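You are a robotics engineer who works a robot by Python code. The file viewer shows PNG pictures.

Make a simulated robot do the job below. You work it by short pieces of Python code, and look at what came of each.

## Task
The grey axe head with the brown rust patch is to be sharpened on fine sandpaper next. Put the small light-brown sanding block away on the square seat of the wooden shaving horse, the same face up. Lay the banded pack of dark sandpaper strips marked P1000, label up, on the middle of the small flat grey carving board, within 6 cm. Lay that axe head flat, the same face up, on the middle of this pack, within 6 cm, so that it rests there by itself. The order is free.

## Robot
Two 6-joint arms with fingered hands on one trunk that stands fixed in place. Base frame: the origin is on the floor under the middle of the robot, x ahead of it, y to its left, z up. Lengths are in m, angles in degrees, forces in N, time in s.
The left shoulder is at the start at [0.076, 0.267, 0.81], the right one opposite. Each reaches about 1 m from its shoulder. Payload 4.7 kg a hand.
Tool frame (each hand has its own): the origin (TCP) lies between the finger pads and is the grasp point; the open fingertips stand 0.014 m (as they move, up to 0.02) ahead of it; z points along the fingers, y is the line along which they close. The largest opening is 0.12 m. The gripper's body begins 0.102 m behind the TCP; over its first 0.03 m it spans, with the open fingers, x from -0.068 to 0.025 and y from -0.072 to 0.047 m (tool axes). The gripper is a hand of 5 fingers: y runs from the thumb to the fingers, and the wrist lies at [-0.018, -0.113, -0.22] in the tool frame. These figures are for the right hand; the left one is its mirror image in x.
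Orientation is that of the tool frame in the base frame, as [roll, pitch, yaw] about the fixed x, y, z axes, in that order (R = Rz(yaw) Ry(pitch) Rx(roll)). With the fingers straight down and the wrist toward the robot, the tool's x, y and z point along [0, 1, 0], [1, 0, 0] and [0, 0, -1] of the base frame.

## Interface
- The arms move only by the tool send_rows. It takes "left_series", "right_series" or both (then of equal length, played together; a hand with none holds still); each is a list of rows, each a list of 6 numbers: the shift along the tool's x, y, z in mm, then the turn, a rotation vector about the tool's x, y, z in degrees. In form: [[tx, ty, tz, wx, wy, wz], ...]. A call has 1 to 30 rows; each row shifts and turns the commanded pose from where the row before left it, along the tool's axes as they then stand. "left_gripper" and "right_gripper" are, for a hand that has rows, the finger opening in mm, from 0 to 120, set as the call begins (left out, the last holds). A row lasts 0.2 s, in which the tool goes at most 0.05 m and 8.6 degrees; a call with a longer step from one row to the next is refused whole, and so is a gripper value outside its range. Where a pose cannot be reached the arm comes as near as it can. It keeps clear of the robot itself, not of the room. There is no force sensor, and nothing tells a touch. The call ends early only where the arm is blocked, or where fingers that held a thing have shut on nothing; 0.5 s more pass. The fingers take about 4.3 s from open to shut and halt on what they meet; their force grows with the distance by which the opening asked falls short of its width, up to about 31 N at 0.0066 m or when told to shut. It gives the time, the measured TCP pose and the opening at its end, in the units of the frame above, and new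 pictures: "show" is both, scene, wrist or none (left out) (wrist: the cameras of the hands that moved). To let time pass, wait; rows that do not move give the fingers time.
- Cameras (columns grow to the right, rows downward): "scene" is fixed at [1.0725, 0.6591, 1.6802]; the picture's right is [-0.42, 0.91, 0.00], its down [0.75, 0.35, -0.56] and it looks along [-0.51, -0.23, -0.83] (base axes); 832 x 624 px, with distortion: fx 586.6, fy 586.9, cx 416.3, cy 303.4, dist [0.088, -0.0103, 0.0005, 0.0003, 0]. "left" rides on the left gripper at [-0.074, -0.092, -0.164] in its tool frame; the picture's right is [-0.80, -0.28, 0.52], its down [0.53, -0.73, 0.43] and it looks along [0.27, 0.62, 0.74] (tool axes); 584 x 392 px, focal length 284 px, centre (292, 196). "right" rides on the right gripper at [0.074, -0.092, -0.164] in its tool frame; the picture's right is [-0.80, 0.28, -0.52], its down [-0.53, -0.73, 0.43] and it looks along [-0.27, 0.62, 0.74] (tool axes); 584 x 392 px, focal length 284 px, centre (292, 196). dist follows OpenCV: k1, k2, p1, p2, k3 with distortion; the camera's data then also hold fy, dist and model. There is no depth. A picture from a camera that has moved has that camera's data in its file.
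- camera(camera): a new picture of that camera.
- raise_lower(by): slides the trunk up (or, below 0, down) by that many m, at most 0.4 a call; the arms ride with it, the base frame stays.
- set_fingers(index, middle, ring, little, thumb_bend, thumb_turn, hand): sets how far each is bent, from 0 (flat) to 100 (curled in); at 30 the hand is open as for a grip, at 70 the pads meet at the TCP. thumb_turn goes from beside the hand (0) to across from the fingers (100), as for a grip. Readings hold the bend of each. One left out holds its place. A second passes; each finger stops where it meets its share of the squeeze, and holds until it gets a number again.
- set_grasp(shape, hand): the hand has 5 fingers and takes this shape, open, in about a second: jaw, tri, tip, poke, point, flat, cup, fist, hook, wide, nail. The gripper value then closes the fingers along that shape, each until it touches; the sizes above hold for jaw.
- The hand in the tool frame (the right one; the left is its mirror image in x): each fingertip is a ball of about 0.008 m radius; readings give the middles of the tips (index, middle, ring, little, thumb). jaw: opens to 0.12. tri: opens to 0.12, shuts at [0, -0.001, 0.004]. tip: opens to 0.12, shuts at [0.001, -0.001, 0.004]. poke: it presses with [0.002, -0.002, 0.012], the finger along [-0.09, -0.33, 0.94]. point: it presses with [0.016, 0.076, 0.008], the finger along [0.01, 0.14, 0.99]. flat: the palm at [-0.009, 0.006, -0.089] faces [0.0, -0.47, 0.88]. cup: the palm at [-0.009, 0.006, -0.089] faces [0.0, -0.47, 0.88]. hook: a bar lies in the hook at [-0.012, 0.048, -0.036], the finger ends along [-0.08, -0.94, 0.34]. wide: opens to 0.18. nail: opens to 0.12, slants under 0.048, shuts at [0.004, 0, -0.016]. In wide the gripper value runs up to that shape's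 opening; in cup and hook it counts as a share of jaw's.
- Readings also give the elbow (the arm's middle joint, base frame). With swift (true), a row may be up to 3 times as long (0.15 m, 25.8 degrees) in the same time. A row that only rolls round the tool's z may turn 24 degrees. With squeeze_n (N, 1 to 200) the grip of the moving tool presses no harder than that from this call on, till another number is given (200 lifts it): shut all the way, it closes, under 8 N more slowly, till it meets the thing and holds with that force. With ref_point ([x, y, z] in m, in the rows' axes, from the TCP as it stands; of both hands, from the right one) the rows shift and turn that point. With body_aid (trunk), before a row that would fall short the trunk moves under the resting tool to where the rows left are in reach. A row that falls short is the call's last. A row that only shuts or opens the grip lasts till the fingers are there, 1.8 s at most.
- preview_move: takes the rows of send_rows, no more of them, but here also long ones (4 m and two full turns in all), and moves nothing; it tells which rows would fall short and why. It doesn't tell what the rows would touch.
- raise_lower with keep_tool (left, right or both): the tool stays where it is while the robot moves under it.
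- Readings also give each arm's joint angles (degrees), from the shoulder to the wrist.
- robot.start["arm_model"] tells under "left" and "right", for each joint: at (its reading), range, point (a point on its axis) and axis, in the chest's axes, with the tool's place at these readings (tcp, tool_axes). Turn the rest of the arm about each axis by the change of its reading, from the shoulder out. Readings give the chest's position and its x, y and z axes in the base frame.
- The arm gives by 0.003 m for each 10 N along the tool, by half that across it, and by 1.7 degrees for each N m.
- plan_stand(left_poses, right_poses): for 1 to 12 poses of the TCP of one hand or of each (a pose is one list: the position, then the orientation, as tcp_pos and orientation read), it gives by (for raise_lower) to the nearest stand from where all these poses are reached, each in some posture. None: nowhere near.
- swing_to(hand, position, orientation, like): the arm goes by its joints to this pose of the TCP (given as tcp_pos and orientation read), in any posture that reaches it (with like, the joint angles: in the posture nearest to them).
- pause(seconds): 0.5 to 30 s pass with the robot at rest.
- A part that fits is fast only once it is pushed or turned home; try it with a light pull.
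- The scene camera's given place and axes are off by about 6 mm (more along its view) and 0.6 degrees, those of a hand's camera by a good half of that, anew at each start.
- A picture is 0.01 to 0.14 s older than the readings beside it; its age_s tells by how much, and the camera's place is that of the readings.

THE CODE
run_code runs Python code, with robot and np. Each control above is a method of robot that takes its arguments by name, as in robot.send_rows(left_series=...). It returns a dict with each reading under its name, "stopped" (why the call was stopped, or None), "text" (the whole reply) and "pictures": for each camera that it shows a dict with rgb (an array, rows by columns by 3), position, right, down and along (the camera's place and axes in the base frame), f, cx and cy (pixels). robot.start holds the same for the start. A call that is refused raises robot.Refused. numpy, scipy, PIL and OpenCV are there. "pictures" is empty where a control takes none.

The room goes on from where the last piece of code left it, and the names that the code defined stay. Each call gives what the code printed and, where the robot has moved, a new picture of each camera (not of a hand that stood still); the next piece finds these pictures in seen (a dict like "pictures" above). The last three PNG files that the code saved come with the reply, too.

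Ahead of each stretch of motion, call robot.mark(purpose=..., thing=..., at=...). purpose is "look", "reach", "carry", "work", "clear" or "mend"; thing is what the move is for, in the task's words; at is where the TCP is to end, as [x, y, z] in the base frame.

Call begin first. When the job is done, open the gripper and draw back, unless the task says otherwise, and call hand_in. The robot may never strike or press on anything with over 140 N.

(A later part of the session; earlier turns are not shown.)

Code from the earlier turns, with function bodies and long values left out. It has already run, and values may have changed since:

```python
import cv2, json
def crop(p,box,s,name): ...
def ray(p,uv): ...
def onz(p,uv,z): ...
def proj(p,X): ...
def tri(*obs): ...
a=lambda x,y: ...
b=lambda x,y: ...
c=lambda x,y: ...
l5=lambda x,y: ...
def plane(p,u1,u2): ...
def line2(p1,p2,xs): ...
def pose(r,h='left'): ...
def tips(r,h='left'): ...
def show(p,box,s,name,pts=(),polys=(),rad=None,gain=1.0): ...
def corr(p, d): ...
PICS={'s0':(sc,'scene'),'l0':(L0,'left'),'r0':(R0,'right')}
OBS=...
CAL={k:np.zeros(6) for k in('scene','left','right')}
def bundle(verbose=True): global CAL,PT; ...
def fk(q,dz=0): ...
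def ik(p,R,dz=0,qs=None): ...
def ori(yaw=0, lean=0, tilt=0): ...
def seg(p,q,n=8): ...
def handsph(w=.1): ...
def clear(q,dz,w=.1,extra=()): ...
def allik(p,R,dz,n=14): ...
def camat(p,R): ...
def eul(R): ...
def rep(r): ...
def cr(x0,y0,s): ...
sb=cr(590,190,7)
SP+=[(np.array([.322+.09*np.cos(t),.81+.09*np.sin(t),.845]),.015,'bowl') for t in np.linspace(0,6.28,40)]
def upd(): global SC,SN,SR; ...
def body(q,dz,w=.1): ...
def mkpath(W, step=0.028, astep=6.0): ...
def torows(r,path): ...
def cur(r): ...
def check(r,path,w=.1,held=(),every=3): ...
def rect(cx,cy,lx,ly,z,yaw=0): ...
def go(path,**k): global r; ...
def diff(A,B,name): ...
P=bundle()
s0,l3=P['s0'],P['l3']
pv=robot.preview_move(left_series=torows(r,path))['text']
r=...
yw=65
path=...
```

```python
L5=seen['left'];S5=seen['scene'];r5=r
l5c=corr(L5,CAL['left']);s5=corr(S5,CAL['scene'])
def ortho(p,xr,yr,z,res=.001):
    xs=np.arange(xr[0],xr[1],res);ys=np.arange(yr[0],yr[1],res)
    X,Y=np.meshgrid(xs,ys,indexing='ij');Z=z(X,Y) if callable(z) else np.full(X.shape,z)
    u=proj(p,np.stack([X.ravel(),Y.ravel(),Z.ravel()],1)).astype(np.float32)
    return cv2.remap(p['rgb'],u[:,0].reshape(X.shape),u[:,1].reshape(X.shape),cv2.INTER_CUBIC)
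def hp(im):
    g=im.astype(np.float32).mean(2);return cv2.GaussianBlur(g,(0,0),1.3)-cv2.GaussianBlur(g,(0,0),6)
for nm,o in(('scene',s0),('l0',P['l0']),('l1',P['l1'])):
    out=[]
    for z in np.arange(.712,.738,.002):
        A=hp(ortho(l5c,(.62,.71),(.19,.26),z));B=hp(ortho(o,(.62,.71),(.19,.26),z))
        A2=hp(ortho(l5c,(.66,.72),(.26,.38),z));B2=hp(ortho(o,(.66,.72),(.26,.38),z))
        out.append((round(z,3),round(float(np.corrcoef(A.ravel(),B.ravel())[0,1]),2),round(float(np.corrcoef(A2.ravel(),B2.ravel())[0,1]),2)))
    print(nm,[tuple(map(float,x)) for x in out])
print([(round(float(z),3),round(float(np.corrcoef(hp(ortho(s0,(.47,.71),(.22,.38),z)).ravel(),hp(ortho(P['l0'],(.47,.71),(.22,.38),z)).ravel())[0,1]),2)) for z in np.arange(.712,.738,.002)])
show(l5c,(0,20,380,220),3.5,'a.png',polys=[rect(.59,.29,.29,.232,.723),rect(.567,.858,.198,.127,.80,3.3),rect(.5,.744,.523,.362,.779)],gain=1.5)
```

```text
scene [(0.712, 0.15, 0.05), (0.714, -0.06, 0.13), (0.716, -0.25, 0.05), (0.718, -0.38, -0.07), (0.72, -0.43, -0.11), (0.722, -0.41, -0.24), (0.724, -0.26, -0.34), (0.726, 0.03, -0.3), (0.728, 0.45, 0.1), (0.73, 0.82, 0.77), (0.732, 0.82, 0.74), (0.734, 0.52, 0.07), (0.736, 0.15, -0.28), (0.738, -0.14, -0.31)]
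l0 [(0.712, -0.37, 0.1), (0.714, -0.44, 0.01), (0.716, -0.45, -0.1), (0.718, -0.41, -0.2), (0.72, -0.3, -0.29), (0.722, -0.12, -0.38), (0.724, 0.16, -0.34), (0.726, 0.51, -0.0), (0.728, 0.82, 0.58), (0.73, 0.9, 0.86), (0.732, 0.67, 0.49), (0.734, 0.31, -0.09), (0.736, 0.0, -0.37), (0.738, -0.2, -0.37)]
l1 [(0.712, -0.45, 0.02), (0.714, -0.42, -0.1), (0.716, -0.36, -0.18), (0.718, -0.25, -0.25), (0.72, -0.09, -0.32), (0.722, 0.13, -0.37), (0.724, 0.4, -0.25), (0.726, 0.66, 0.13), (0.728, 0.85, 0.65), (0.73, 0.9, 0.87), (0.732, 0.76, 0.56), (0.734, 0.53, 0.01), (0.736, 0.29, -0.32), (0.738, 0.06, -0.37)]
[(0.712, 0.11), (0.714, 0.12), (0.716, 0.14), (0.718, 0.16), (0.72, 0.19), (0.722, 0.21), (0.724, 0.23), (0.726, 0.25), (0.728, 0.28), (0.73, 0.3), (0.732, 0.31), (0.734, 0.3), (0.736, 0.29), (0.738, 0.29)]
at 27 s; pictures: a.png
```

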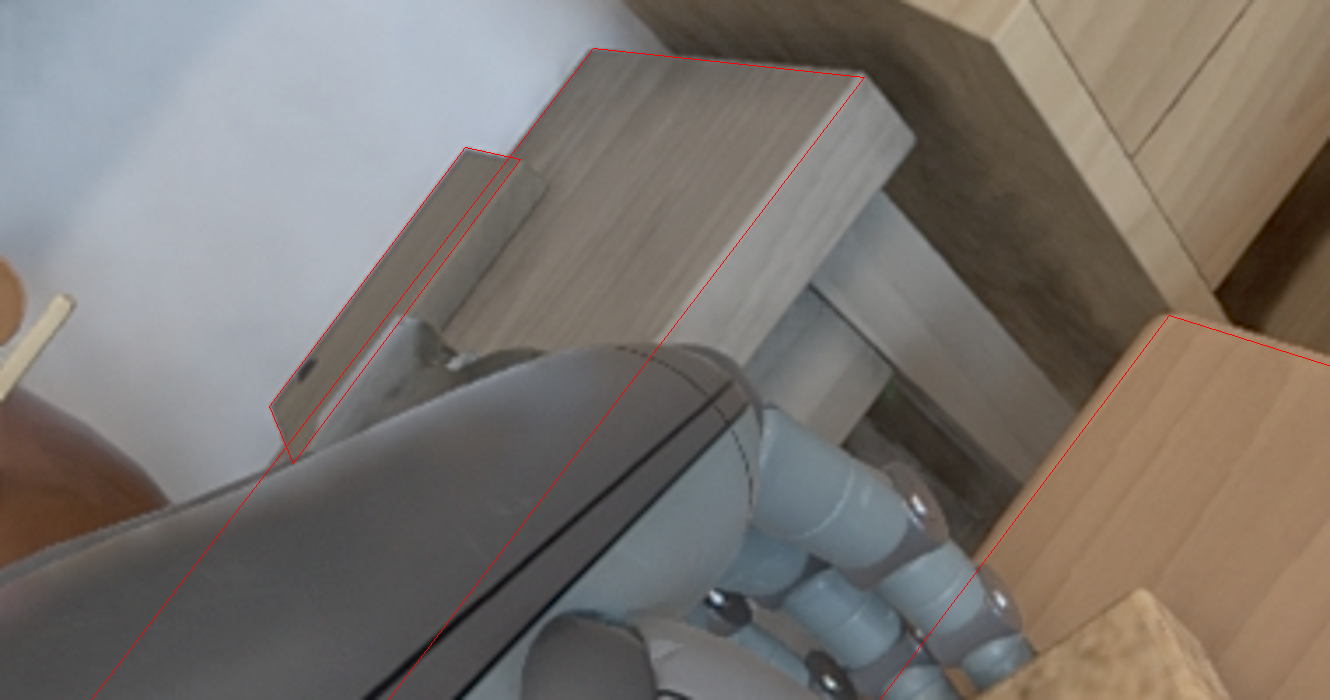

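```python
c0=cur(r)
path=mkpath([c0,[c0[0],c0[1],.7495,c0[3],1.3,1.1]],step=.012)
go(path)
robot.mark(purpose='clear',thing='small light-brown sanding block',at=[.59,.3,.82])
r=robot.send_rows(left_series=[[0]*6],left_gripper=92);rep(r)
```

```text
t 28.3 stopped None | tcp [0.5989, 0.2941, 0.7501] [178.8, -1.7, 154.9] w 0.0551 
 q [15.6, -5.5, 0.0, 92.1, -41.0, -92.1, 62.7] elbow [0.209, 0.2194, 0.9013] chest [0.0054, 0.0016, 1.3085] 
 bend [52.0, 52.0, 53.0, 56.0, 52.0, 100.0] 
 tips [[-0.0074, 0.0352, 0.005], [0.0125, 0.0361, 0.0037], [0.0329, 0.035, 0.0], [0.0502, 0.0325, -0.0147], [-0.0008, -0.0394, 0.004]]
 cur [ 0.5989  0.2941  0.7501 64.9     1.7     1.2   ]
t 29.8 stopped None | tcp [0.5989, 0.294, 0.7503] [178.8, -1.7, 154.9] w 0.0933 
 q [15.6, -5.5, 0.0, 92.1, -40.9, -92.1, 62.7] elbow [0.209, 0.2194, 0.9013] chest [0.0053, 0.0016, 1.3085] 
 bend [40.0, 40.0, 39.0, 40.0, 39.0, 99.0] 
 tips [[-0.0065, 0.0543, 0.0055], [0.0131, 0.0542, 0.0053], [0.0326, 0.0549, 0.0001], [0.05, 0.0576, -0.0167], [0.0004, -0.056, 0.0033]]
at 30 s; pictures: scene, left
```

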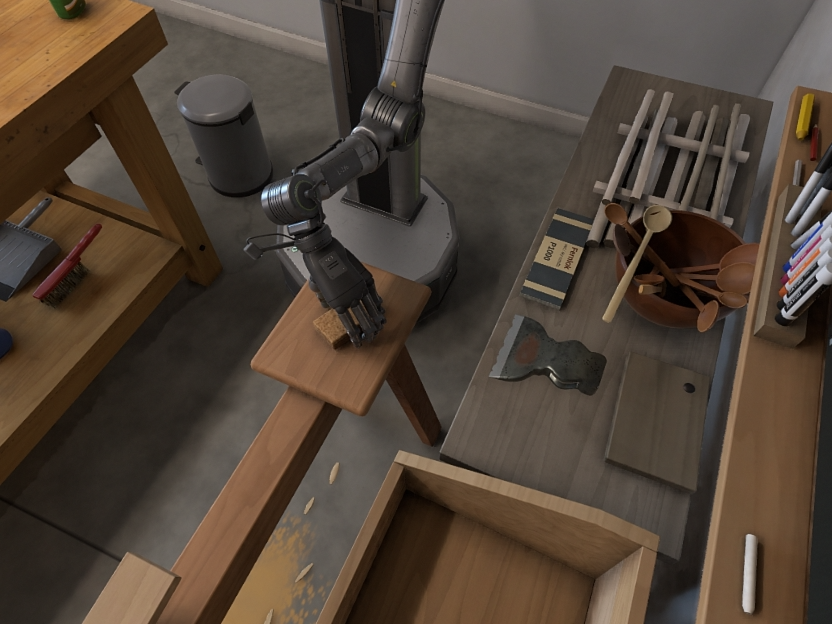

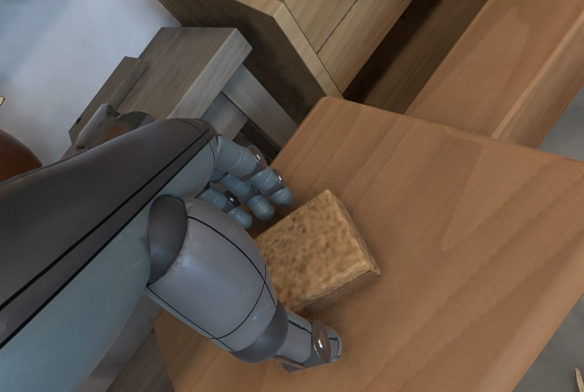

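```python
L6=seen['left'];S6=seen['scene'];r6=r
s6=corr(S6,CAL['scene']);l6=corr(L6,CAL['left'])
print([onz(s6,a(*u),.7945) for u in [(350,73),(490,117),(362,462),(204,410)]])
show(s6,(505,190,645,330),8,'a.png',polys=[rect(.316,.6155,.224,.075,.7945,.5),rect(.316,.6155,.224,.075,.78,.5)],gain=1.5)
show(l6,(30,40,230,180),6,'b.png',gain=1.6)
path=mkpath([cur(r),[.594,.3,.80,66,1,1,.6],[.48,.44,.865,80,0,0],[.375,.56,.86,90,0,0],[.352,.612,.835,90,0,0,.6]],step=.032)
check(r,path,.095)
for x in path[5::2]:
    cm=camat(x[:3],ori(*x[3:]));print(x.round(2),proj(cm,[onz(s0,a(583,95),.91),onz(s0,a(583,95),.96),[.32,.615,.795],[.535,.67,.8],[.27,.665,.79]]).round(0).tolist())
```

```text
[array([0.1985, 0.579 , 0.7945]), array([0.1988, 0.651 , 0.7945]), array([0.4254, 0.6544, 0.7945]), array([0.4277, 0.5803, 0.7945])]
0 [ 0.599  0.294  0.757 64.924  1.602  1.183] [ 16.  -5.   0.  92. -40. -93.  62.] 0.0 [(0.189, 'fing', 'chest'), (0.211, 'palm', 'chest')]
3 [ 0.592  0.302  0.805 66.3    0.924  0.959] [  17.   -4.    0.  100.  -40. -100.   59.] 0.0 [(0.193, 'fing', 'chest'), (0.222, 'palm', 'chest')]
6 [ 0.542  0.364  0.847 72.795  0.279  0.353] [  14.    4.    0.  112.  -35. -112.   59.] 0.0 [(0.216, 'fing', 'chest'), (0.244, 'palm', 'chest')]
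7 [ 0.518  0.394  0.857 75.656  0.12   0.158] [  12.    8.    0.  116.  -32. -115.   61.] 0.0032 [(0.225, 'elbow', 'stick2'), (0.233, 'fing', 'A')]
8 [ 0.495  0.422  0.864 78.361  0.022  0.03 ] [   9.   11.    0.  120.  -30. -115.   64.] 0.0125 [(0.197, 'fing', 'A'), (0.199, 'elbow', 'stick2')]
9 [ 0.474  0.447  0.865 80.668  0.     0.   ] [   5.   15.    0.  122.  -26. -115.   67.] 0.0183 [(0.166, 'fing', 'A'), (0.17, 'palm', 'A')]
10 [ 0.451  0.472  0.865 83.182  0.     0.   ] [   2.   20.    0.  124.  -21. -115.   72.] 0.0227 [(0.134, 'fing', 'A'), (0.138, 'palm', 'A')]
11 [ 0.427  0.497  0.864 85.802  0.     0.   ] [  -2.   27.    0.  126.  -13. -115.   80.] 0.0251 [(0.103, 'fing', 'A'), (0.103, 'palm', 'A')]
12 [ 0.404  0.522  0.863 88.093  0.     0.   ] [  -5.   35.    0.  127.   -2. -115.   89.] 0.0237 [(0.071, 'fing', 'A'), (0.071, 'palm', 'A')]
13 [ 0.385  0.545  0.861 89.619  0.     0.   ] [  -7.   40.    0.  127.    5. -115.   95.] 0.0183 [(0.044, 'fing', 'A'), (0.046, 'palm', 'A')]
14 [ 0.372  0.565  0.859 90.     0.     0.   ] [  -9.   44.    0.  126.    8. -115.   98.] 0.0108 [(0.025, 'fing', 'A'), (0.029, 'palm', 'A')]
15 [ 0.363  0.582  0.854 90.     0.     0.   ] [  -9.   45.    0.  125.    9. -115.   98.] 0.0021 [(0.011, 'fing', 'A'), (0.017, 'palm', 'A')]
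18 [ 0.352  0.612  0.835 90.     0.     0.   ] [ -12.   48.    0.  121.   11. -109.  100.] 0.0 [(-0.01, 'palm', 'A'), (0.002, 'fing', 'A')]
n 19 max 39.20977599696923 2.8725581987089503
[ 0.56  0.34  0.83 70.08  0.48  0.58] [[-5.0, 229.0], [-32.0, 185.0], [101.0, 264.0], [180.0, 140.0], [83.0, 267.0]]
[ 0.52  0.39  0.86 75.66  0.12  0.16] [[44.0, 207.0], [21.0, 161.0], [147.0, 250.0], [233.0, 125.0], [125.0, 250.0]]
[ 0.47  0.45  0.86 80.67  0.    0.  ] [[80.0, 190.0], [59.0, 140.0], [184.0, 243.0], [284.0, 112.0], [159.0, 239.0]]
[ 0.43  0.5   0.86 85.8   0.    0.  ] [[113.0, 174.0], [95.0, 116.0], [221.0, 238.0], [344.0, 98.0], [191.0, 231.0]]
[ 0.38  0.55  0.86 89.62  0.    0.  ] [[141.0, 168.0], [126.0, 101.0], [258.0, 245.0], [411.0, 91.0], [221.0, 233.0]]
[ 0.36  0.58  0.85 90.    0.    0.  ] [[149.0, 177.0], [133.0, 102.0], [279.0, 264.0], [456.0, 90.0], [235.0, 247.0]]
[ 0.35  0.61  0.84 90.    0.    0.  ] [[138.0, 184.0], [116.0, 96.0], [286.0, 280.0], [488.0, 84.0], [237.0, 258.0]]
at 30 s; pictures: a.png, b.png
```

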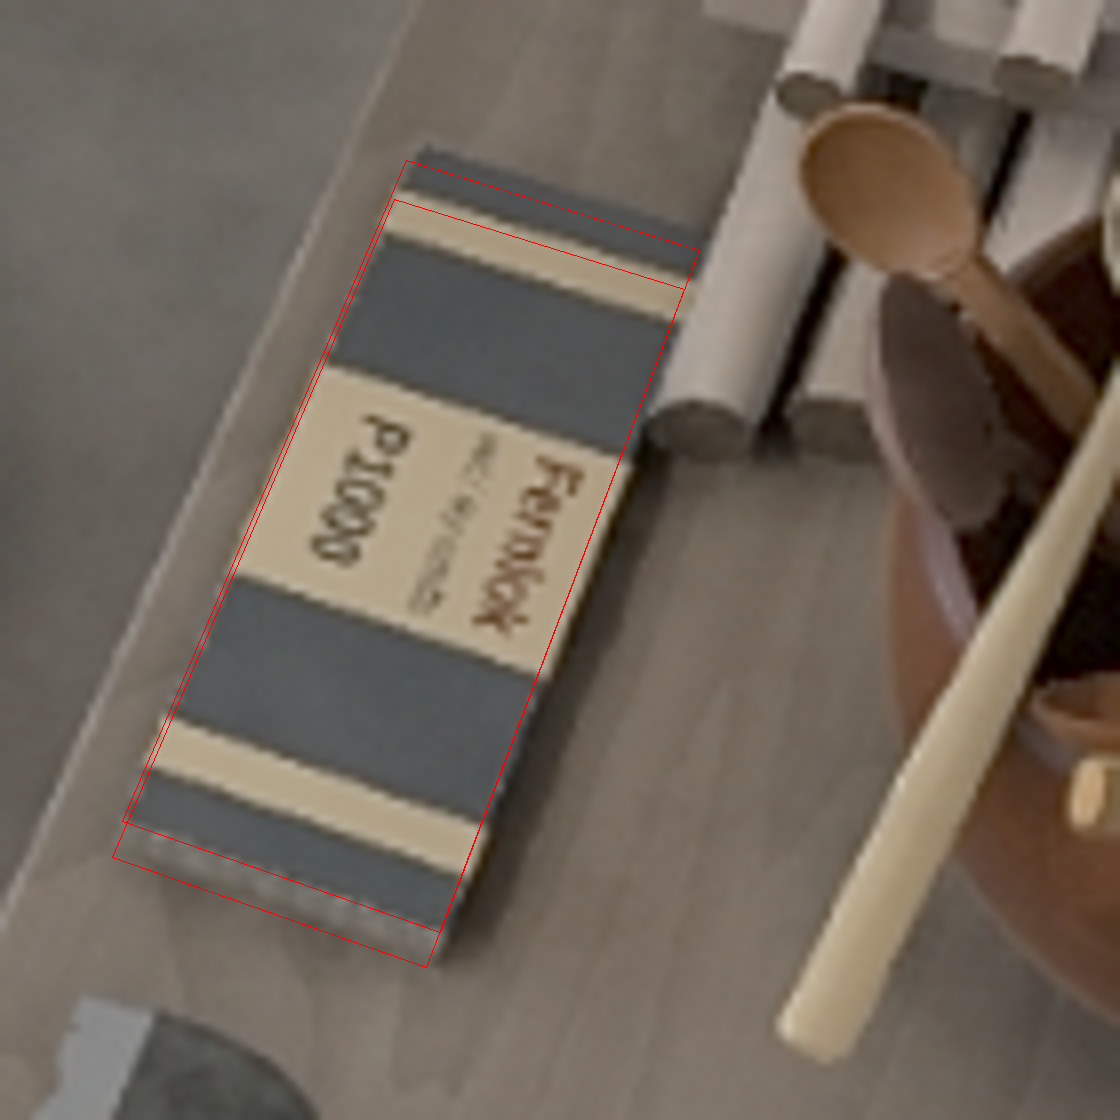

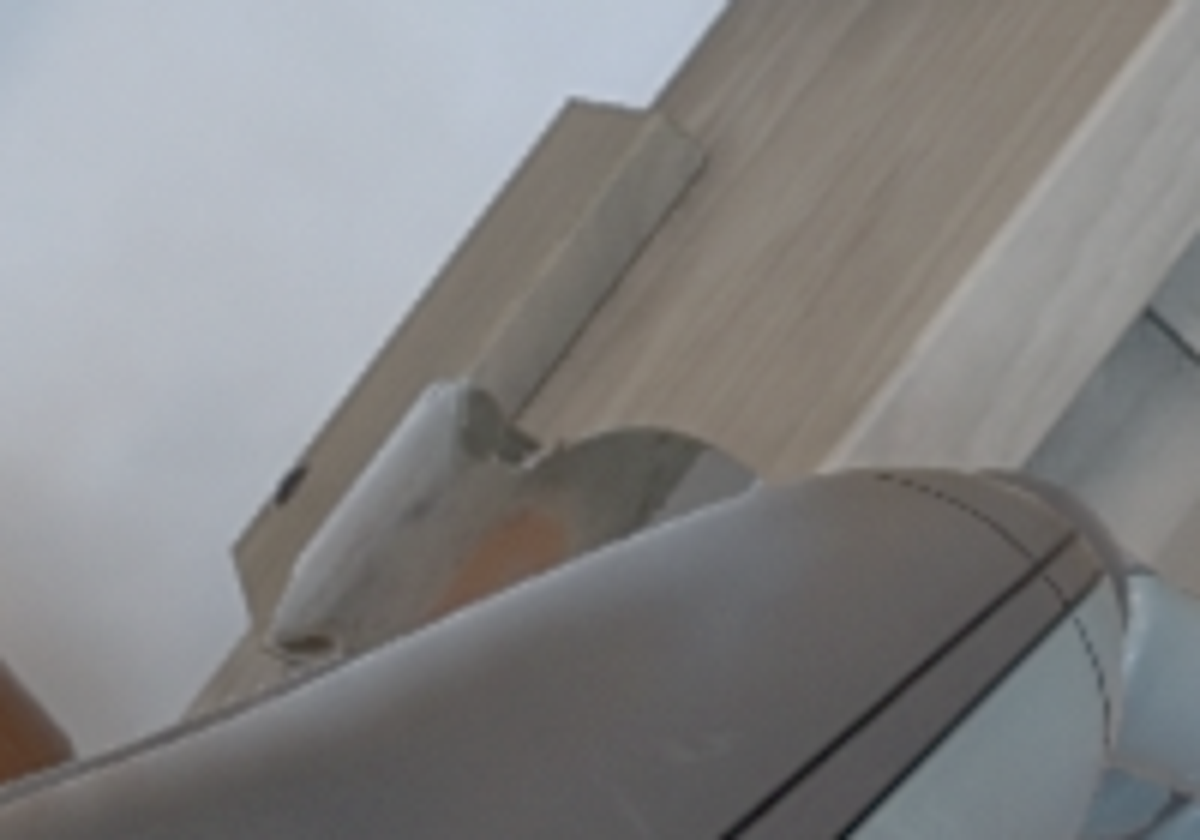

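```python
path=mkpath([cur(r),[.595,.298,.795,65,1,1,.6],[.49,.44,.842,69,0,0],[.39,.568,.843,87,0,0]],step=.032)
check(r,path,.095)
pv=robot.preview_move(left_series=torows(r,path))['text'];print(pv)
if pv.startswith('every row'):
    robot.mark(purpose='reach',thing='banded pack of dark sandpaper strips marked P1000',at=[.345,.616,.797])
    go(path,left_gripper=96)
```

```text
0 [ 0.599  0.294  0.757 64.902  1.596  1.18 ] [ 16.  -5.   0.  92. -40. -93.  62.] 0.0 [(0.189, 'fing', 'chest'), (0.211, 'palm', 'chest')]
3 [ 0.593  0.301  0.801 65.063  0.891  0.938] [ 17.  -4.   0.  99. -40. -99.  58.] 0.0 [(0.193, 'fing', 'chest'), (0.221, 'palm', 'chest')]
6 [ 0.544  0.366  0.831 66.537  0.253  0.324] [  12.    4.    0.  112.  -32. -106.   56.] 0.0 [(0.205, 'fing', 'chest'), (0.232, 'palm', 'chest')]
9 [ 0.483  0.45   0.842 69.554  0.     0.   ] [   5.   19.    0.  120.  -18. -112.   63.] 0.0 [(0.154, 'elbow', 'stick2'), (0.172, 'palm', 'A')]
12 [ 0.428  0.52   0.843 78.317  0.     0.   ] [  -1.   31.    0.  123.   -6. -114.   78.] 0.0 [(0.087, 'palm', 'A'), (0.093, 'fing', 'A')]
15 [ 0.39   0.568  0.843 87.     0.     0.   ] [  -6.   40.    0.  122.    3. -115.   91.] 0.0 [(0.036, 'palm', 'A'), (0.041, 'fing', 'A')]
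n 16 max 37.852761638307484 4.188462381032203
every row is in reach
left fingertips at the last pose, as now bent (base frame): [[0.398, 0.621, 0.836], [0.378, 0.622, 0.835], [0.358, 0.624, 0.84], [0.341, 0.627, 0.857], [0.385, 0.511, 0.836]]
t 33.5 stopped None | tcp [0.388, 0.568, 0.8408] [179.9, 0.5, 176.8] w 0.0974 
 q [-6.7, 39.9, 0.0, 123.3, 2.7, -114.5, 91.8] elbow [0.0546, 0.5414, 0.9789] chest [0.0051, 0.0027, 1.3065] 
 bend [38.0, 38.0, 38.0, 40.0, 37.0, 98.0] 
 tips [[-0.0074, 0.056, 0.0049], [0.0128, 0.0563, 0.005], [0.0334, 0.0575, 0.0001], [0.05, 0.0577, -0.0184], [0.0006, -0.0574, 0.0037]]
 cur [ 0.388   0.568   0.8408 86.8    -0.5     0.1   ]
at 33 s; pictures: scene, left
```

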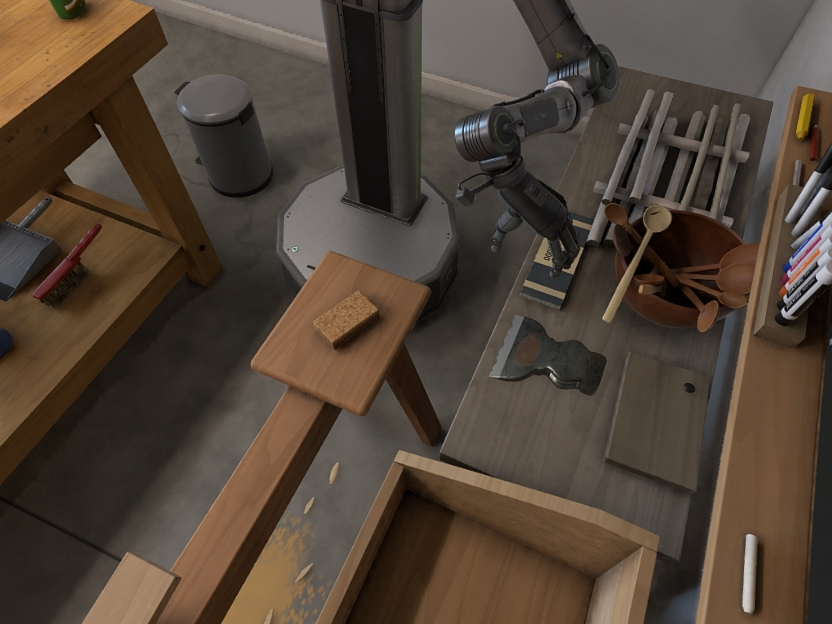

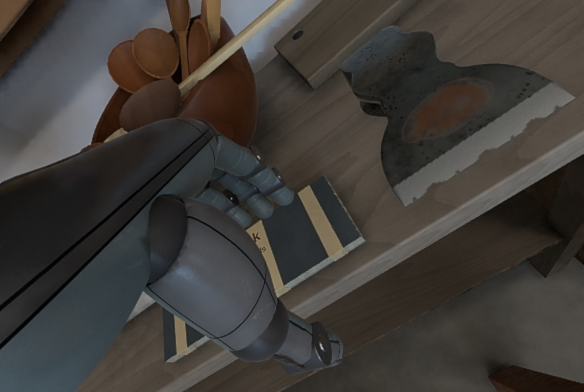

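```python
L7=seen['left'];S7=seen['scene'];r7=r
l7=corr(L7,CAL['left']);s7c=corr(S7,CAL['scene'])
zs=np.arange(.88,1.0,.02)
show(l7,(60,0,320,200),5,'a.png',[onz(s0,sb(182,165),z) for z in zs],polys=[[onz(s0,sb(230,350),z) for z in(.88,1.0)],[onz(s0,sb(472,200),z) for z in(.88,1.0)]],gain=1.8)
show(l7,(320,10,584,220),5,'b.png',gain=1.8)
show(l7,(150,160,390,380),5,'c.png',polys=[rect(.313,.617,.229,.075,.7945,.6),rect(.313,.617,.229,.075,.78,.6)],gain=1.6)
```

```text
at 33 s; pictures: a.png, b.png, c.png
```

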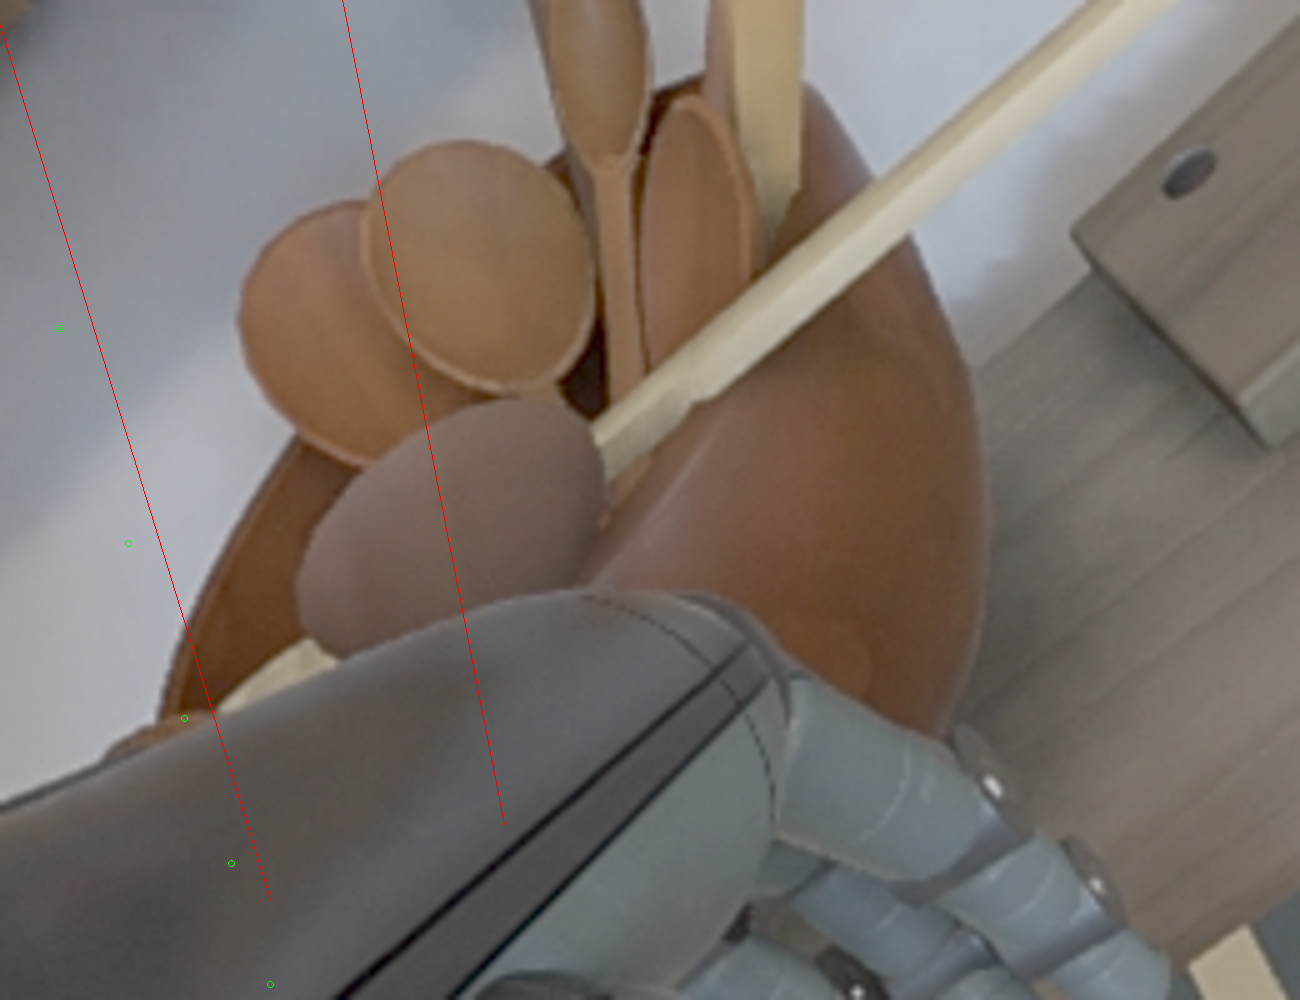

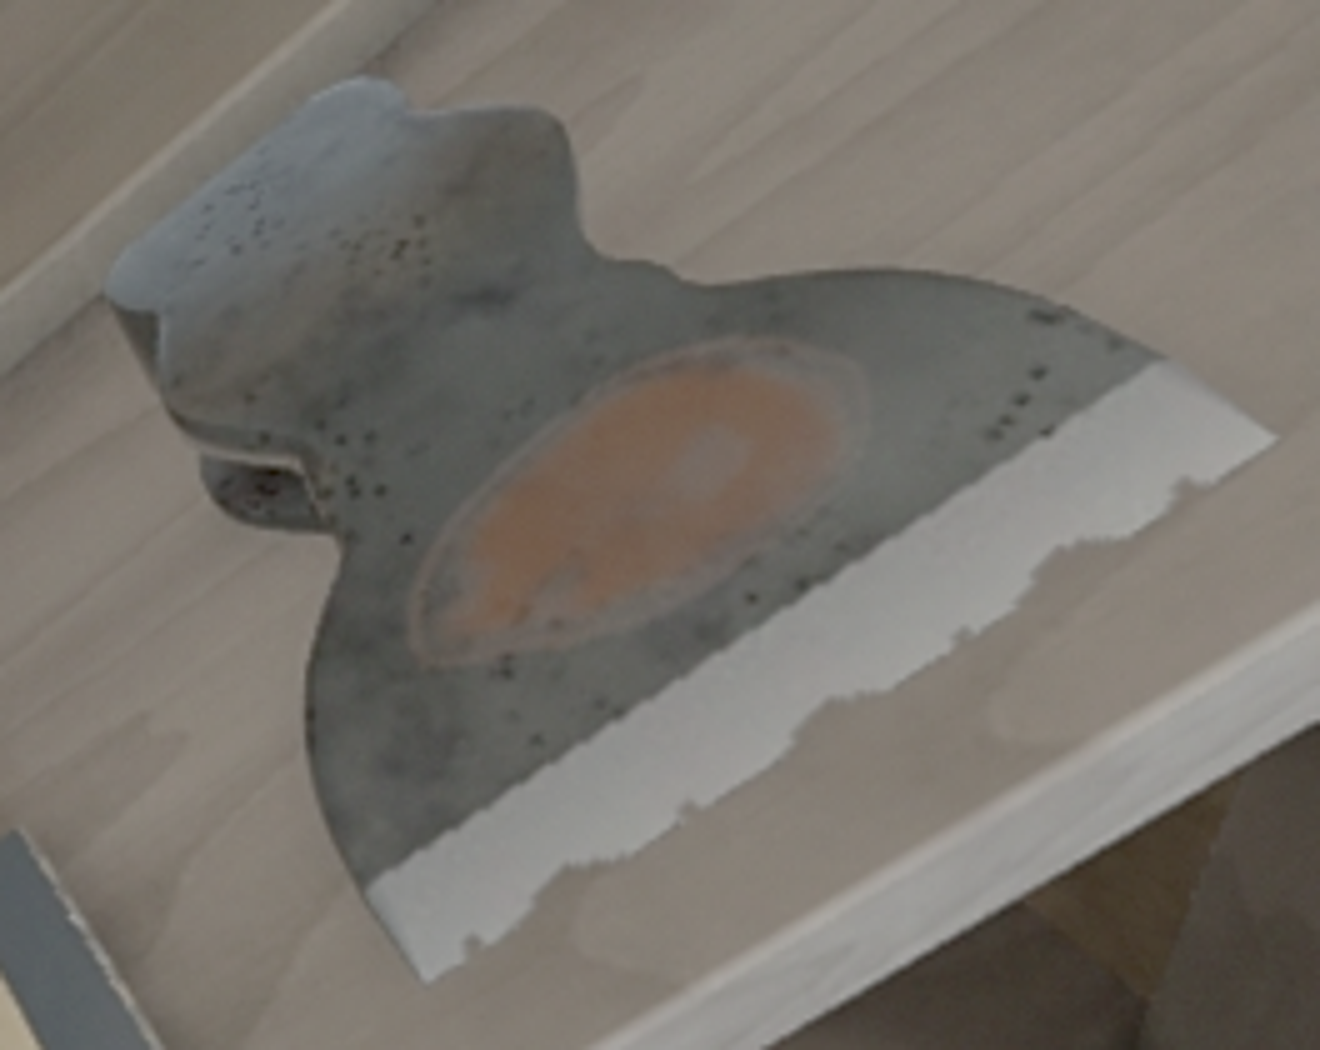

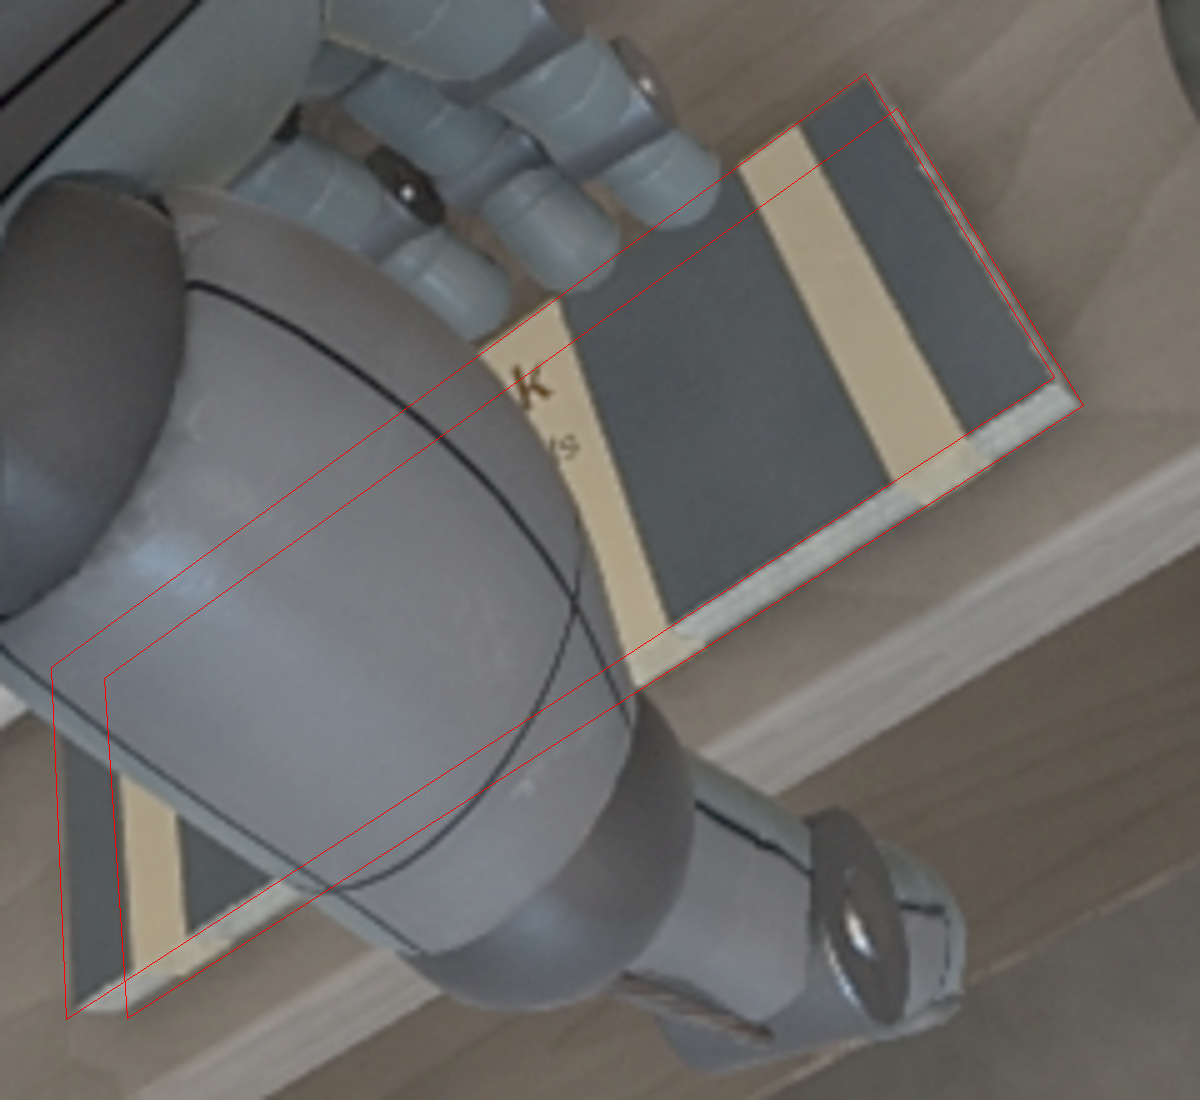

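```python
ua=cr(60,0,5)
print('F',tri((s0,sb(230,350)),(l7,ua(450,530))),'D',tri((s0,sb(415,620)),(l7,ua(695,230))),'D2',tri((s0,sb(415,620)),(l7,ua(725,20))))
for o in(s0,P['l2']):
  print([(round(float(z),4),round(float(np.corrcoef(hp(ortho(l7,(.615,.70),(.64,.76),z)).ravel(),hp(ortho(o,(.615,.70),(.64,.76),z)).ravel())[0,1]),2),round(float(np.corrcoef(hp(ortho(l7,(.44,.46),(.575,.70),z)).ravel(),hp(ortho(o,(.44,.46),(.575,.70),z)).ravel())[0,1]),2)) for z in np.arange(.776,.785,.001)])
for u in[(300,590),(450,530),(600,450),(500,400),(340,490)]:
    o,d=ray(l7,ua(*u));X=o+d*(.703-o[1])/d[1];print(X,(proj(s0,X)[0]+.5-[590,190])*7)
print([onz(s0,sb(*u),.912) for u in[(105,140),(150,92),(255,215),(190,240)]])
print('stick end',[onz(s0,a(*u),.79) for u in[(465,212),(515,212)]])
```

```text
F (array([0.3524, 0.7099, 0.9256]), [0.0003, 0.0003]) D (array([0.4048, 0.7677, 0.9147]), [0.0006, 0.0006]) D2 (array([0.4304, 0.7637, 0.9382]), [0.0044, 0.0044])
[(0.776, -0.0, 0.17), (0.777, -0.0, 0.26), (0.778, 0.0, 0.4), (0.779, 0.02, 0.55), (0.78, 0.04, 0.71), (0.781, 0.06, 0.85), (0.782, 0.07, 0.94), (0.783, 0.06, 0.95), (0.784, 0.04, 0.9), (0.785, 0.03, 0.81)]
[(0.776, 0.1, 0.12), (0.777, 0.09, 0.13), (0.778, 0.08, 0.14), (0.779, 0.08, 0.15), (0.78, 0.08, 0.15), (0.781, 0.09, 0.15), (0.782, 0.09, 0.15), (0.783, 0.09, 0.15), (0.784, 0.07, 0.15), (0.785, 0.05, 0.15)]
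[0.3323 0.703  0.9361] [234.7117 253.6002]
[0.3556 0.703  0.9277] [199.513  345.6252]
[0.3816 0.703  0.9214] [163.7509 440.9752]
[0.3773 0.703  0.9359] [186.4152 388.1447]
[0.3501 0.703  0.942 ] [223.3949 289.3938]
[array([0.2844, 0.6661, 0.912 ]), array([0.2639, 0.672 , 0.912 ]), array([0.294 , 0.7057, 0.912 ]), array([0.3085, 0.6934, 0.912 ])]
stick end [array([0.2595, 0.6565, 0.79  ]), array([0.2496, 0.6785, 0.79  ])]
at 33 s; pictures: none, as the robot has not moved
```

```python
PICS['l7']=(L7,'left');PICS['l5']=(L5,'left');PICS['l6']=(L6,'left')
ub=cr(320,10,5);uc=cr(150,160,5);u5=cr(0,20,3.5);u6=cr(30,40,6);sp=cr(505,190,8)
for n,u in dict(axe_c1=ub(1277,439),axe_bev1=ub(1165,358),axe_c2=ub(428,984),axe_bev2=ub(365,887),rustspot=ub(712,465),hole=ua(1188,172),brd_nr=ua(1071,233),pack_fl=uc(1054,380),pack_fr=uc(866,75)).items(): OBS[n].append(('l7',u))
OBS['band1']=[('s0',sp(147,766)),('l7',uc(967,434))]
OBS['band2']=[('s0',sp(168,716)),('l7',uc(892,483))]
OBS['band3']=[('s0',sp(467,877)),('l7',uc(798,124))]
OBS['band4']=[('s0',sp(486,824)),('l7',uc(738,167))]
OBS['lab1']=[('s0',sp(231,573)),('l7',uc(670,626))]
OBS['lab2']=[('s0',sp(547,680)),('l7',uc(557,298))]
OBS['pack_nl']=[('s0',sp(420,146)),('l7',uc(73,1010))]
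OBS['bench_c'].append(('l5',u5(861,71)));OBS['bench_c2'].append(('l5',u5(590,48)))
OBS['brd_fr']+=[('l6',u6(570,100))];OBS['brd_nr']+=[('l6',u6(230,549))];OBS['hole']+=[('l6',u6(290,485)),('l5',u5(307,370))]
OBS['brd_fl_bot'].append(('l6',u6(707,157)));OBS['spoon_end'].append(('l5',u5(67,300)))
for n in('seat3','box','seat2'): OBS.pop(n)
P=bundle();s0,l7=P['s0'],P['l7']
print('l7 shift',l7['position']-corr(L7,CAL['left'])['position'])
for reg in[((.44,.46),(.575,.70)),((.62,.68),(.6,.68)),((.44,.62),(.568,.582)),((.43,.48),(.69,.77))]:
  print([(round(float(z),4),round(float(np.corrcoef(hp(ortho(l7,*reg,z)).ravel(),hp(ortho(s0,*reg,z)).ravel())[0,1]),2)) for z in np.arange(.777,.785,.001)])
```

```text
{'scene': array([ 0.0016, -0.0004, -0.004 , -0.0006,  0.0057,  0.0043]), 'left': array([-0.0001, -0.0009,  0.0015,  0.0008,  0.0032,  0.0027]), 'right': array([ 0.0006, -0.0003,  0.0016,  0.0006,  0.0014,  0.0001])}
axe_c1 [0.6073 0.5871 0.7822] [0.6, 0.2, 0.6, 0.2, 0.4]
axe_bev1 [0.6042 0.6032 0.7913] [0.5, 0.7, 0.4, 0.6, 0.2]
spoon_end [0.5065 0.7276 0.9081] [0.8, 0.5, 0.1]
seat1 [0.7322 0.1745 0.7214] [0.3, 0.3, 0.1]
blk_nr [0.5137 0.8664 0.8293] [0.2, 0.3, 0.1]
blk_fr [0.6236 0.8672 0.8288] [0.1, 0.1]
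brd_nl [0.4718 0.7894 0.8012] [1.0, 0.5, 0.2]
brd_fr [0.6623 0.9258 0.7998] [1.0, 0.2, 0.7, 0.4]
axe_c2 [0.4698 0.5859 0.7839] [0.2, 0.7, 0.0, 0.3]
axe_bev2 [0.4715 0.6036 0.7904] [0.5, 0.2, 0.3]
rustspot [0.5533 0.6285 0.7988] [0.5, 0.6, 0.9, 0.5]
hole [0.5007 0.8887 0.802 ] [0.1, 0.4, 0.1, 0.4, 0.1, 0.1]
brd_nr [0.4653 0.9147 0.7999] [0.1, 0.4, 0.4, 0.5]
orange [0.4922 0.7517 0.9884] [0.2, 0.5, 0.6]
bench_c [0.7624 0.5629 0.7814] [0.1, 0.2, 0.8, 0.4]
pack_fl [0.4277 0.5808 0.7938] [0.2, 0.5, 0.3]
pack_fr [0.4276 0.6539 0.7967] [0.6, 0.9, 0.2]
brd_fl [0.6694 0.8    0.7996] [0.7, 0.3]
brd_fl_bot [0.6694 0.7982 0.7827] [0.8, 0.3, 0.4]
bench_c2 [0.7619 0.9251 0.7803] [0.3, 0.3, 0.3]
b2_nr [0.5375 0.8831 0.8249] [0.2, 0.1]
b2_fr [0.6488 0.8812 0.8277] [0.0, 0.0]
b2_nl [0.5452 0.8212 0.8356] [0.1, 0.0]
b2_fl [0.649  0.8227 0.8277] [0.5, 0.2]
b2_flb [0.6472 0.8204 0.8014] [0.3, 0.1]
band1 [0.4117 0.5798 0.7959] [0.3, 0.1]
band2 [0.3968 0.5794 0.7964] [0.1, 0.0]
band3 [0.4112 0.6554 0.795 ] [0.1, 0.0]
band4 [0.3964 0.6549 0.7958] [0.4, 0.2]
lab1 [0.3502 0.5794 0.7961] [0.1, 0.0]
lab2 [0.3489 0.6561 0.794 ] [0.1, 0.1]
pack_nl [0.1999 0.5796 0.7946] [0.5, 0.2]
l7 shift [ 0.0001 -0.0002  0.0002]
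[(0.777, 0.3), (0.778, 0.42), (0.779, 0.56), (0.78, 0.72), (0.781, 0.85), (0.782, 0.94), (0.783, 0.96), (0.784, 0.92), (0.785, 0.83)]
[(0.777, 0.05), (0.778, 0.06), (0.779, 0.07), (0.78, 0.08), (0.781, 0.1), (0.782, 0.1), (0.783, 0.09), (0.784, 0.08), (0.785, 0.07)]
[(0.777, 0.03), (0.778, 0.05), (0.779, 0.08), (0.78, 0.11), (0.781, 0.15), (0.782, 0.17), (0.783, 0.17), (0.784, 0.18), (0.785, 0.15)]
[(0.777, -0.06), (0.778, 0.01), (0.779, 0.1), (0.78, 0.21), (0.781, 0.32), (0.782, 0.4), (0.783, 0.43), (0.784, 0.38), (0.785, 0.25)]
at 33 s; pictures: none, as the robot has not moved
```

```python
SP=[s for s in SP if s[2] not in('A','D')]+[(np.array([.285,.686,.912]),.022,'A'),(np.array([.405,.768,.915]),.025,'D'),(np.array([.435,.764,.945]),.025,'D')]
SP+=[(np.array([x,.708,z]),.013,'F') for x in(.335,.355,.375) for z in(.912,.933)]
upd()
path=mkpath([cur(r),[.372,.606,.834,89.5,-1,0],[.357,.6155,.818,90.5,-1.5,0,.7],[.347,.6165,.7965,90.5,-1.5,0,.55]],step=.018)
check(r,path,.094,every=1)
pv=robot.preview_move(left_series=torows(r,path))['text'];print(pv)
if pv.startswith('every row'):
    go(path,left_gripper=93)
```

```text
0 [ 0.386  0.575  0.841 87.265 -0.561  0.079] [  -7.   41.    0.  122.    4. -114.   93.] 0.0 [(0.041, 'fing', 'rim'), (0.045, 'palm', 'A')]
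1 [ 0.382  0.588  0.839 88.117 -0.69   0.042] [  -8.   43.    0.  121.    7. -112.   95.] 0.0 [(0.029, 'fing', 'rim'), (0.032, 'palm', 'A')]
2 [ 0.375  0.602  0.836 89.149 -0.899  0.005] [  -9.   46.    0.  120.    9. -110.   97.] 0.0 [(0.017, 'palm', 'A'), (0.018, 'fing', 'rim')]
3 [ 0.368  0.61   0.831 89.876 -1.155  0.   ] [ -11.   47.    0.  120.    9. -108.   99.] 0.0 [(0.006, 'palm', 'A'), (0.015, 'fing', 'rim')]
4 [ 0.36   0.615  0.822 90.42  -1.451  0.   ] [ -12.   47.    0.  119.    9. -106.  100.] 0.0 [(-0.001, 'palm', 'A'), (0.016, 'fing', 'bowl')]
5 [ 0.354  0.616  0.814 90.5   -1.5    0.   ] [ -13.   46.    0.  118.    9. -105.  100.] 0.0 [(-0.002, 'palm', 'A'), (0.012, 'fing', 'bowl')]
6 [ 0.35   0.616  0.805 90.5   -1.5    0.   ] [ -14.   45.    0.  118.    8. -104.  100.] 0.0 [(0.001, 'palm', 'A'), (0.011, 'fing', 'bowl')]
7 [ 0.348  0.616  0.799 90.5   -1.5    0.   ] [ -14.   45.    0.  117.    7. -103.  100.] 0.0 [(0.003, 'palm', 'A'), (0.011, 'fing', 'bowl')]
8 [ 0.347  0.617  0.796 90.5   -1.5    0.   ] [ -14.   44.    0.  117.    7. -103.   99.] 0.0 [(0.004, 'palm', 'A'), (0.011, 'fing', 'bowl')]
n 9 max 16.150336426416715 1.0527387668549628
every row is in reach
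left fingertips at the last pose, as now bent (base frame): [[0.354, 0.672, 0.791], [0.334, 0.672, 0.791], [0.314, 0.672, 0.795], [0.296, 0.673, 0.813], [0.348, 0.558, 0.792]]
t 35.5 stopped None | tcp [0.3459, 0.6151, 0.7963] [-179.7, 1.2, -179.6] w 0.094 
 q [-14.6, 44.2, 0.0, 117.9, 6.6, -103.1, 99.3] elbow [0.0004, 0.5606, 1.0069] chest [0.0049, 0.0028, 1.3065] 
 bend [39.0, 39.0, 39.0, 40.0, 39.0, 99.0] 
 tips [[-0.007, 0.0553, 0.0048], [0.0125, 0.0555, 0.0055], [0.0328, 0.0557, 0.0003], [0.0504, 0.057, -0.0168], [-0.0005, -0.0555, 0.0038]]
 cur [ 0.3459  0.6151  0.7963 90.4    -1.2    -0.3   ]
at 36 s; pictures: scene, left
```

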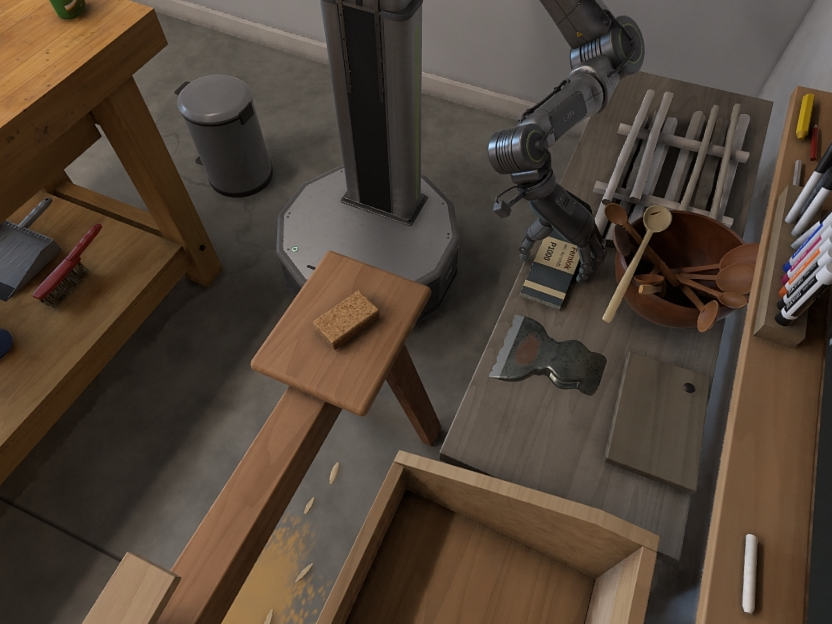

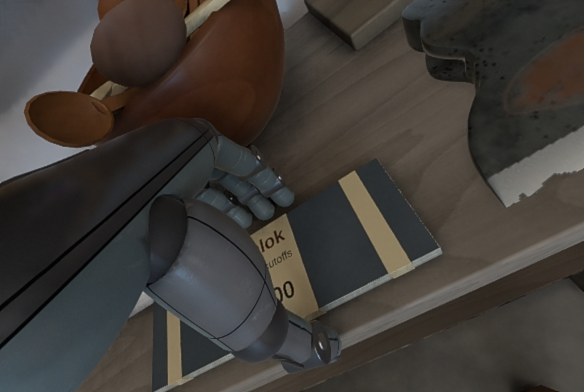

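```python
L8=seen['left'];S8=seen['scene'];r8=r
rows=torows(r,np.array([[.346,.617,.7953,90.4,-1.4,.2]]))+[[0]*6]*5
r=robot.send_rows(left_series=rows,left_gripper=58,squeeze_n=18);rep(r)
diff(S7,robot.camera(camera='scene')['pictures']['scene'],'c.png')
```

```text
t 37.0 stopped None | tcp [0.3471, 0.6166, 0.7957] [179.6, 1.4, -179.3] w 0.0709 
 q [-14.4, 43.8, 0.0, 117.5, 5.5, -103.1, 99.3] elbow [0.0033, 0.5611, 1.0079] chest [0.0049, 0.0028, 1.3065] 
 bend [46.0, 46.0, 47.0, 51.0, 47.0, 99.0] 
 tips [[-0.0075, 0.0443, 0.0046], [0.0134, 0.0443, 0.0054], [0.0329, 0.0445, 0.0], [0.0498, 0.041, -0.0142], [-0.0011, -0.0452, 0.0038]]
at 37 s; pictures: scene, left, c.png
```

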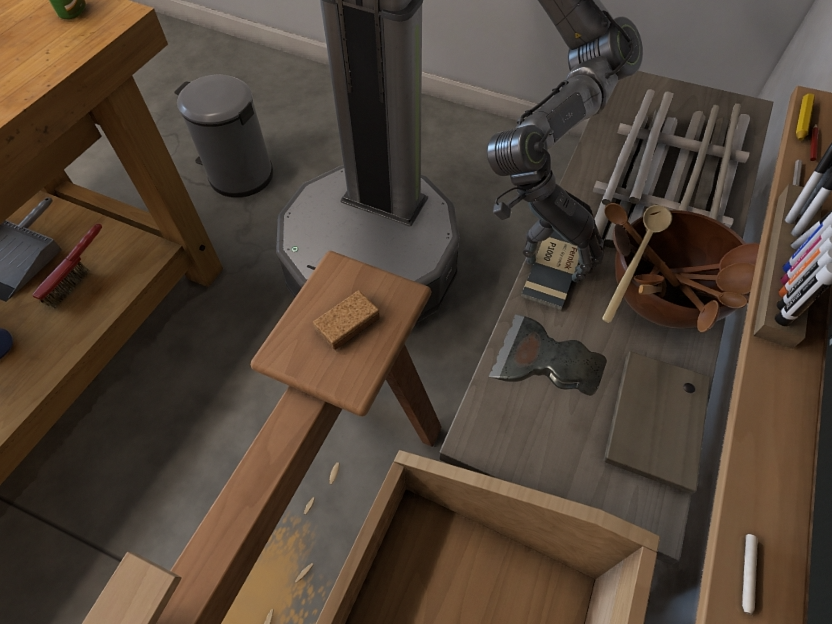

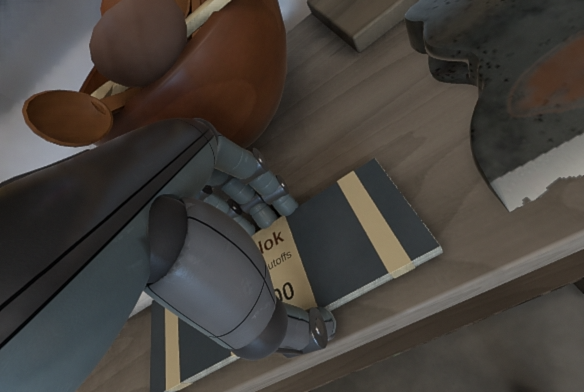

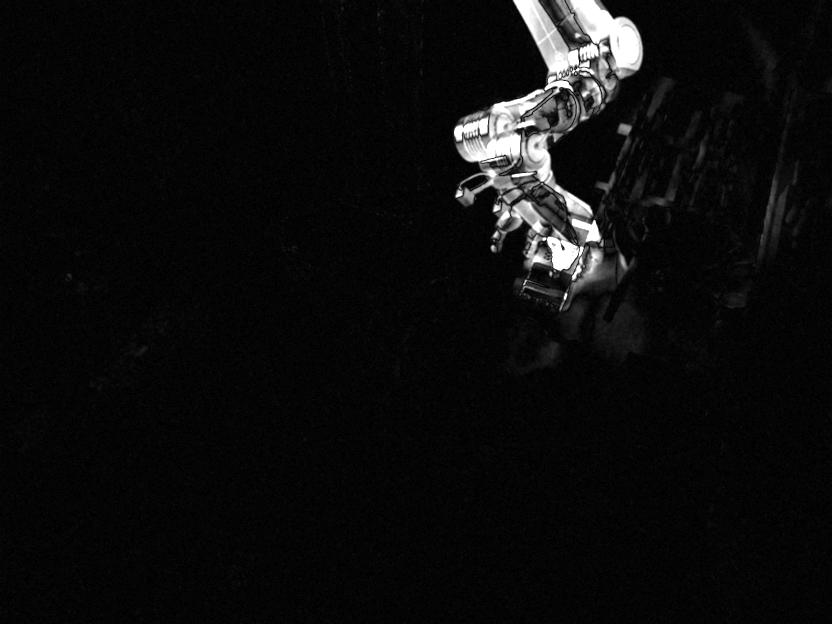

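```python
L9=seen['left'];r9=r
path=mkpath([cur(r),[.353,.606,.818,90,-1.4,.4,.6],[.395,.598,.85,86,-1.4,.4]],step=.018)
check(r,path,.072,every=2)
pv=robot.preview_move(left_series=torows(r,path))['text'];print(pv)
if pv.startswith('every row'):
    robot.mark(purpose='carry',thing='banded pack of dark sandpaper strips marked P1000',at=[.604,.853,.815])
    go(path)
```

```text
0 [ 0.347  0.615  0.798 90.685 -1.4    0.4  ] [ -14.   44.    0.  117.    6. -103.   99.] 0.0 [(0.006, 'palm', 'A'), (0.012, 'fing', 'stick')]
2 [ 0.351  0.608  0.812 90.263 -1.4    0.4  ] [ -13.   45.    0.  120.    7. -106.   99.] 0.0 [(0.004, 'palm', 'A'), (0.022, 'fing', 'stick')]
4 [ 0.364  0.602  0.83  88.93  -1.4    0.4  ] [ -11.   45.    0.  121.    8. -108.   98.] 0.0 [(0.009, 'palm', 'A'), (0.022, 'fing', 'A')]
6 [ 0.389  0.599  0.847 86.562 -1.4    0.4  ] [  -8.   46.    0.  121.    9. -110.   95.] 0.0 [(0.024, 'fing', 'rim'), (0.03, 'fing', 'F')]
7 [ 0.395  0.598  0.85  86.    -1.4    0.4  ] [  -7.   46.    0.  121.    9. -110.   95.] 0.0 [(0.024, 'fing', 'rim'), (0.029, 'fing', 'F')]
n 8 max 17.142885810605954 1.3176258128891907
every row is in reach
left fingertips at the last pose, as now bent (base frame): [[0.405, 0.642, 0.845], [0.385, 0.644, 0.845], [0.365, 0.645, 0.849], [0.348, 0.643, 0.864], [0.393, 0.554, 0.845]]
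t 39.1 stopped None | tcp [0.3968, 0.599, 0.8488] [179.9, 1.4, 176.1] w 0.0707 
 q [-7.3, 45.7, 0.0, 121.1, 8.5, -110.3, 94.9] elbow [0.0521, 0.5716, 1.0117] chest [0.0053, 0.0029, 1.3065] 
 bend [46.0, 46.0, 47.0, 51.0, 47.0, 100.0] 
 tips [[-0.0075, 0.0443, 0.0046], [0.0133, 0.0454, 0.005], [0.0326, 0.0427, 0.0005], [0.0498, 0.041, -0.0142], [0.0001, -0.0452, 0.0032]]
 cur [ 0.3968  0.599   0.8488 86.1    -1.4     0.1   ]
at 39 s; pictures: scene, left
```

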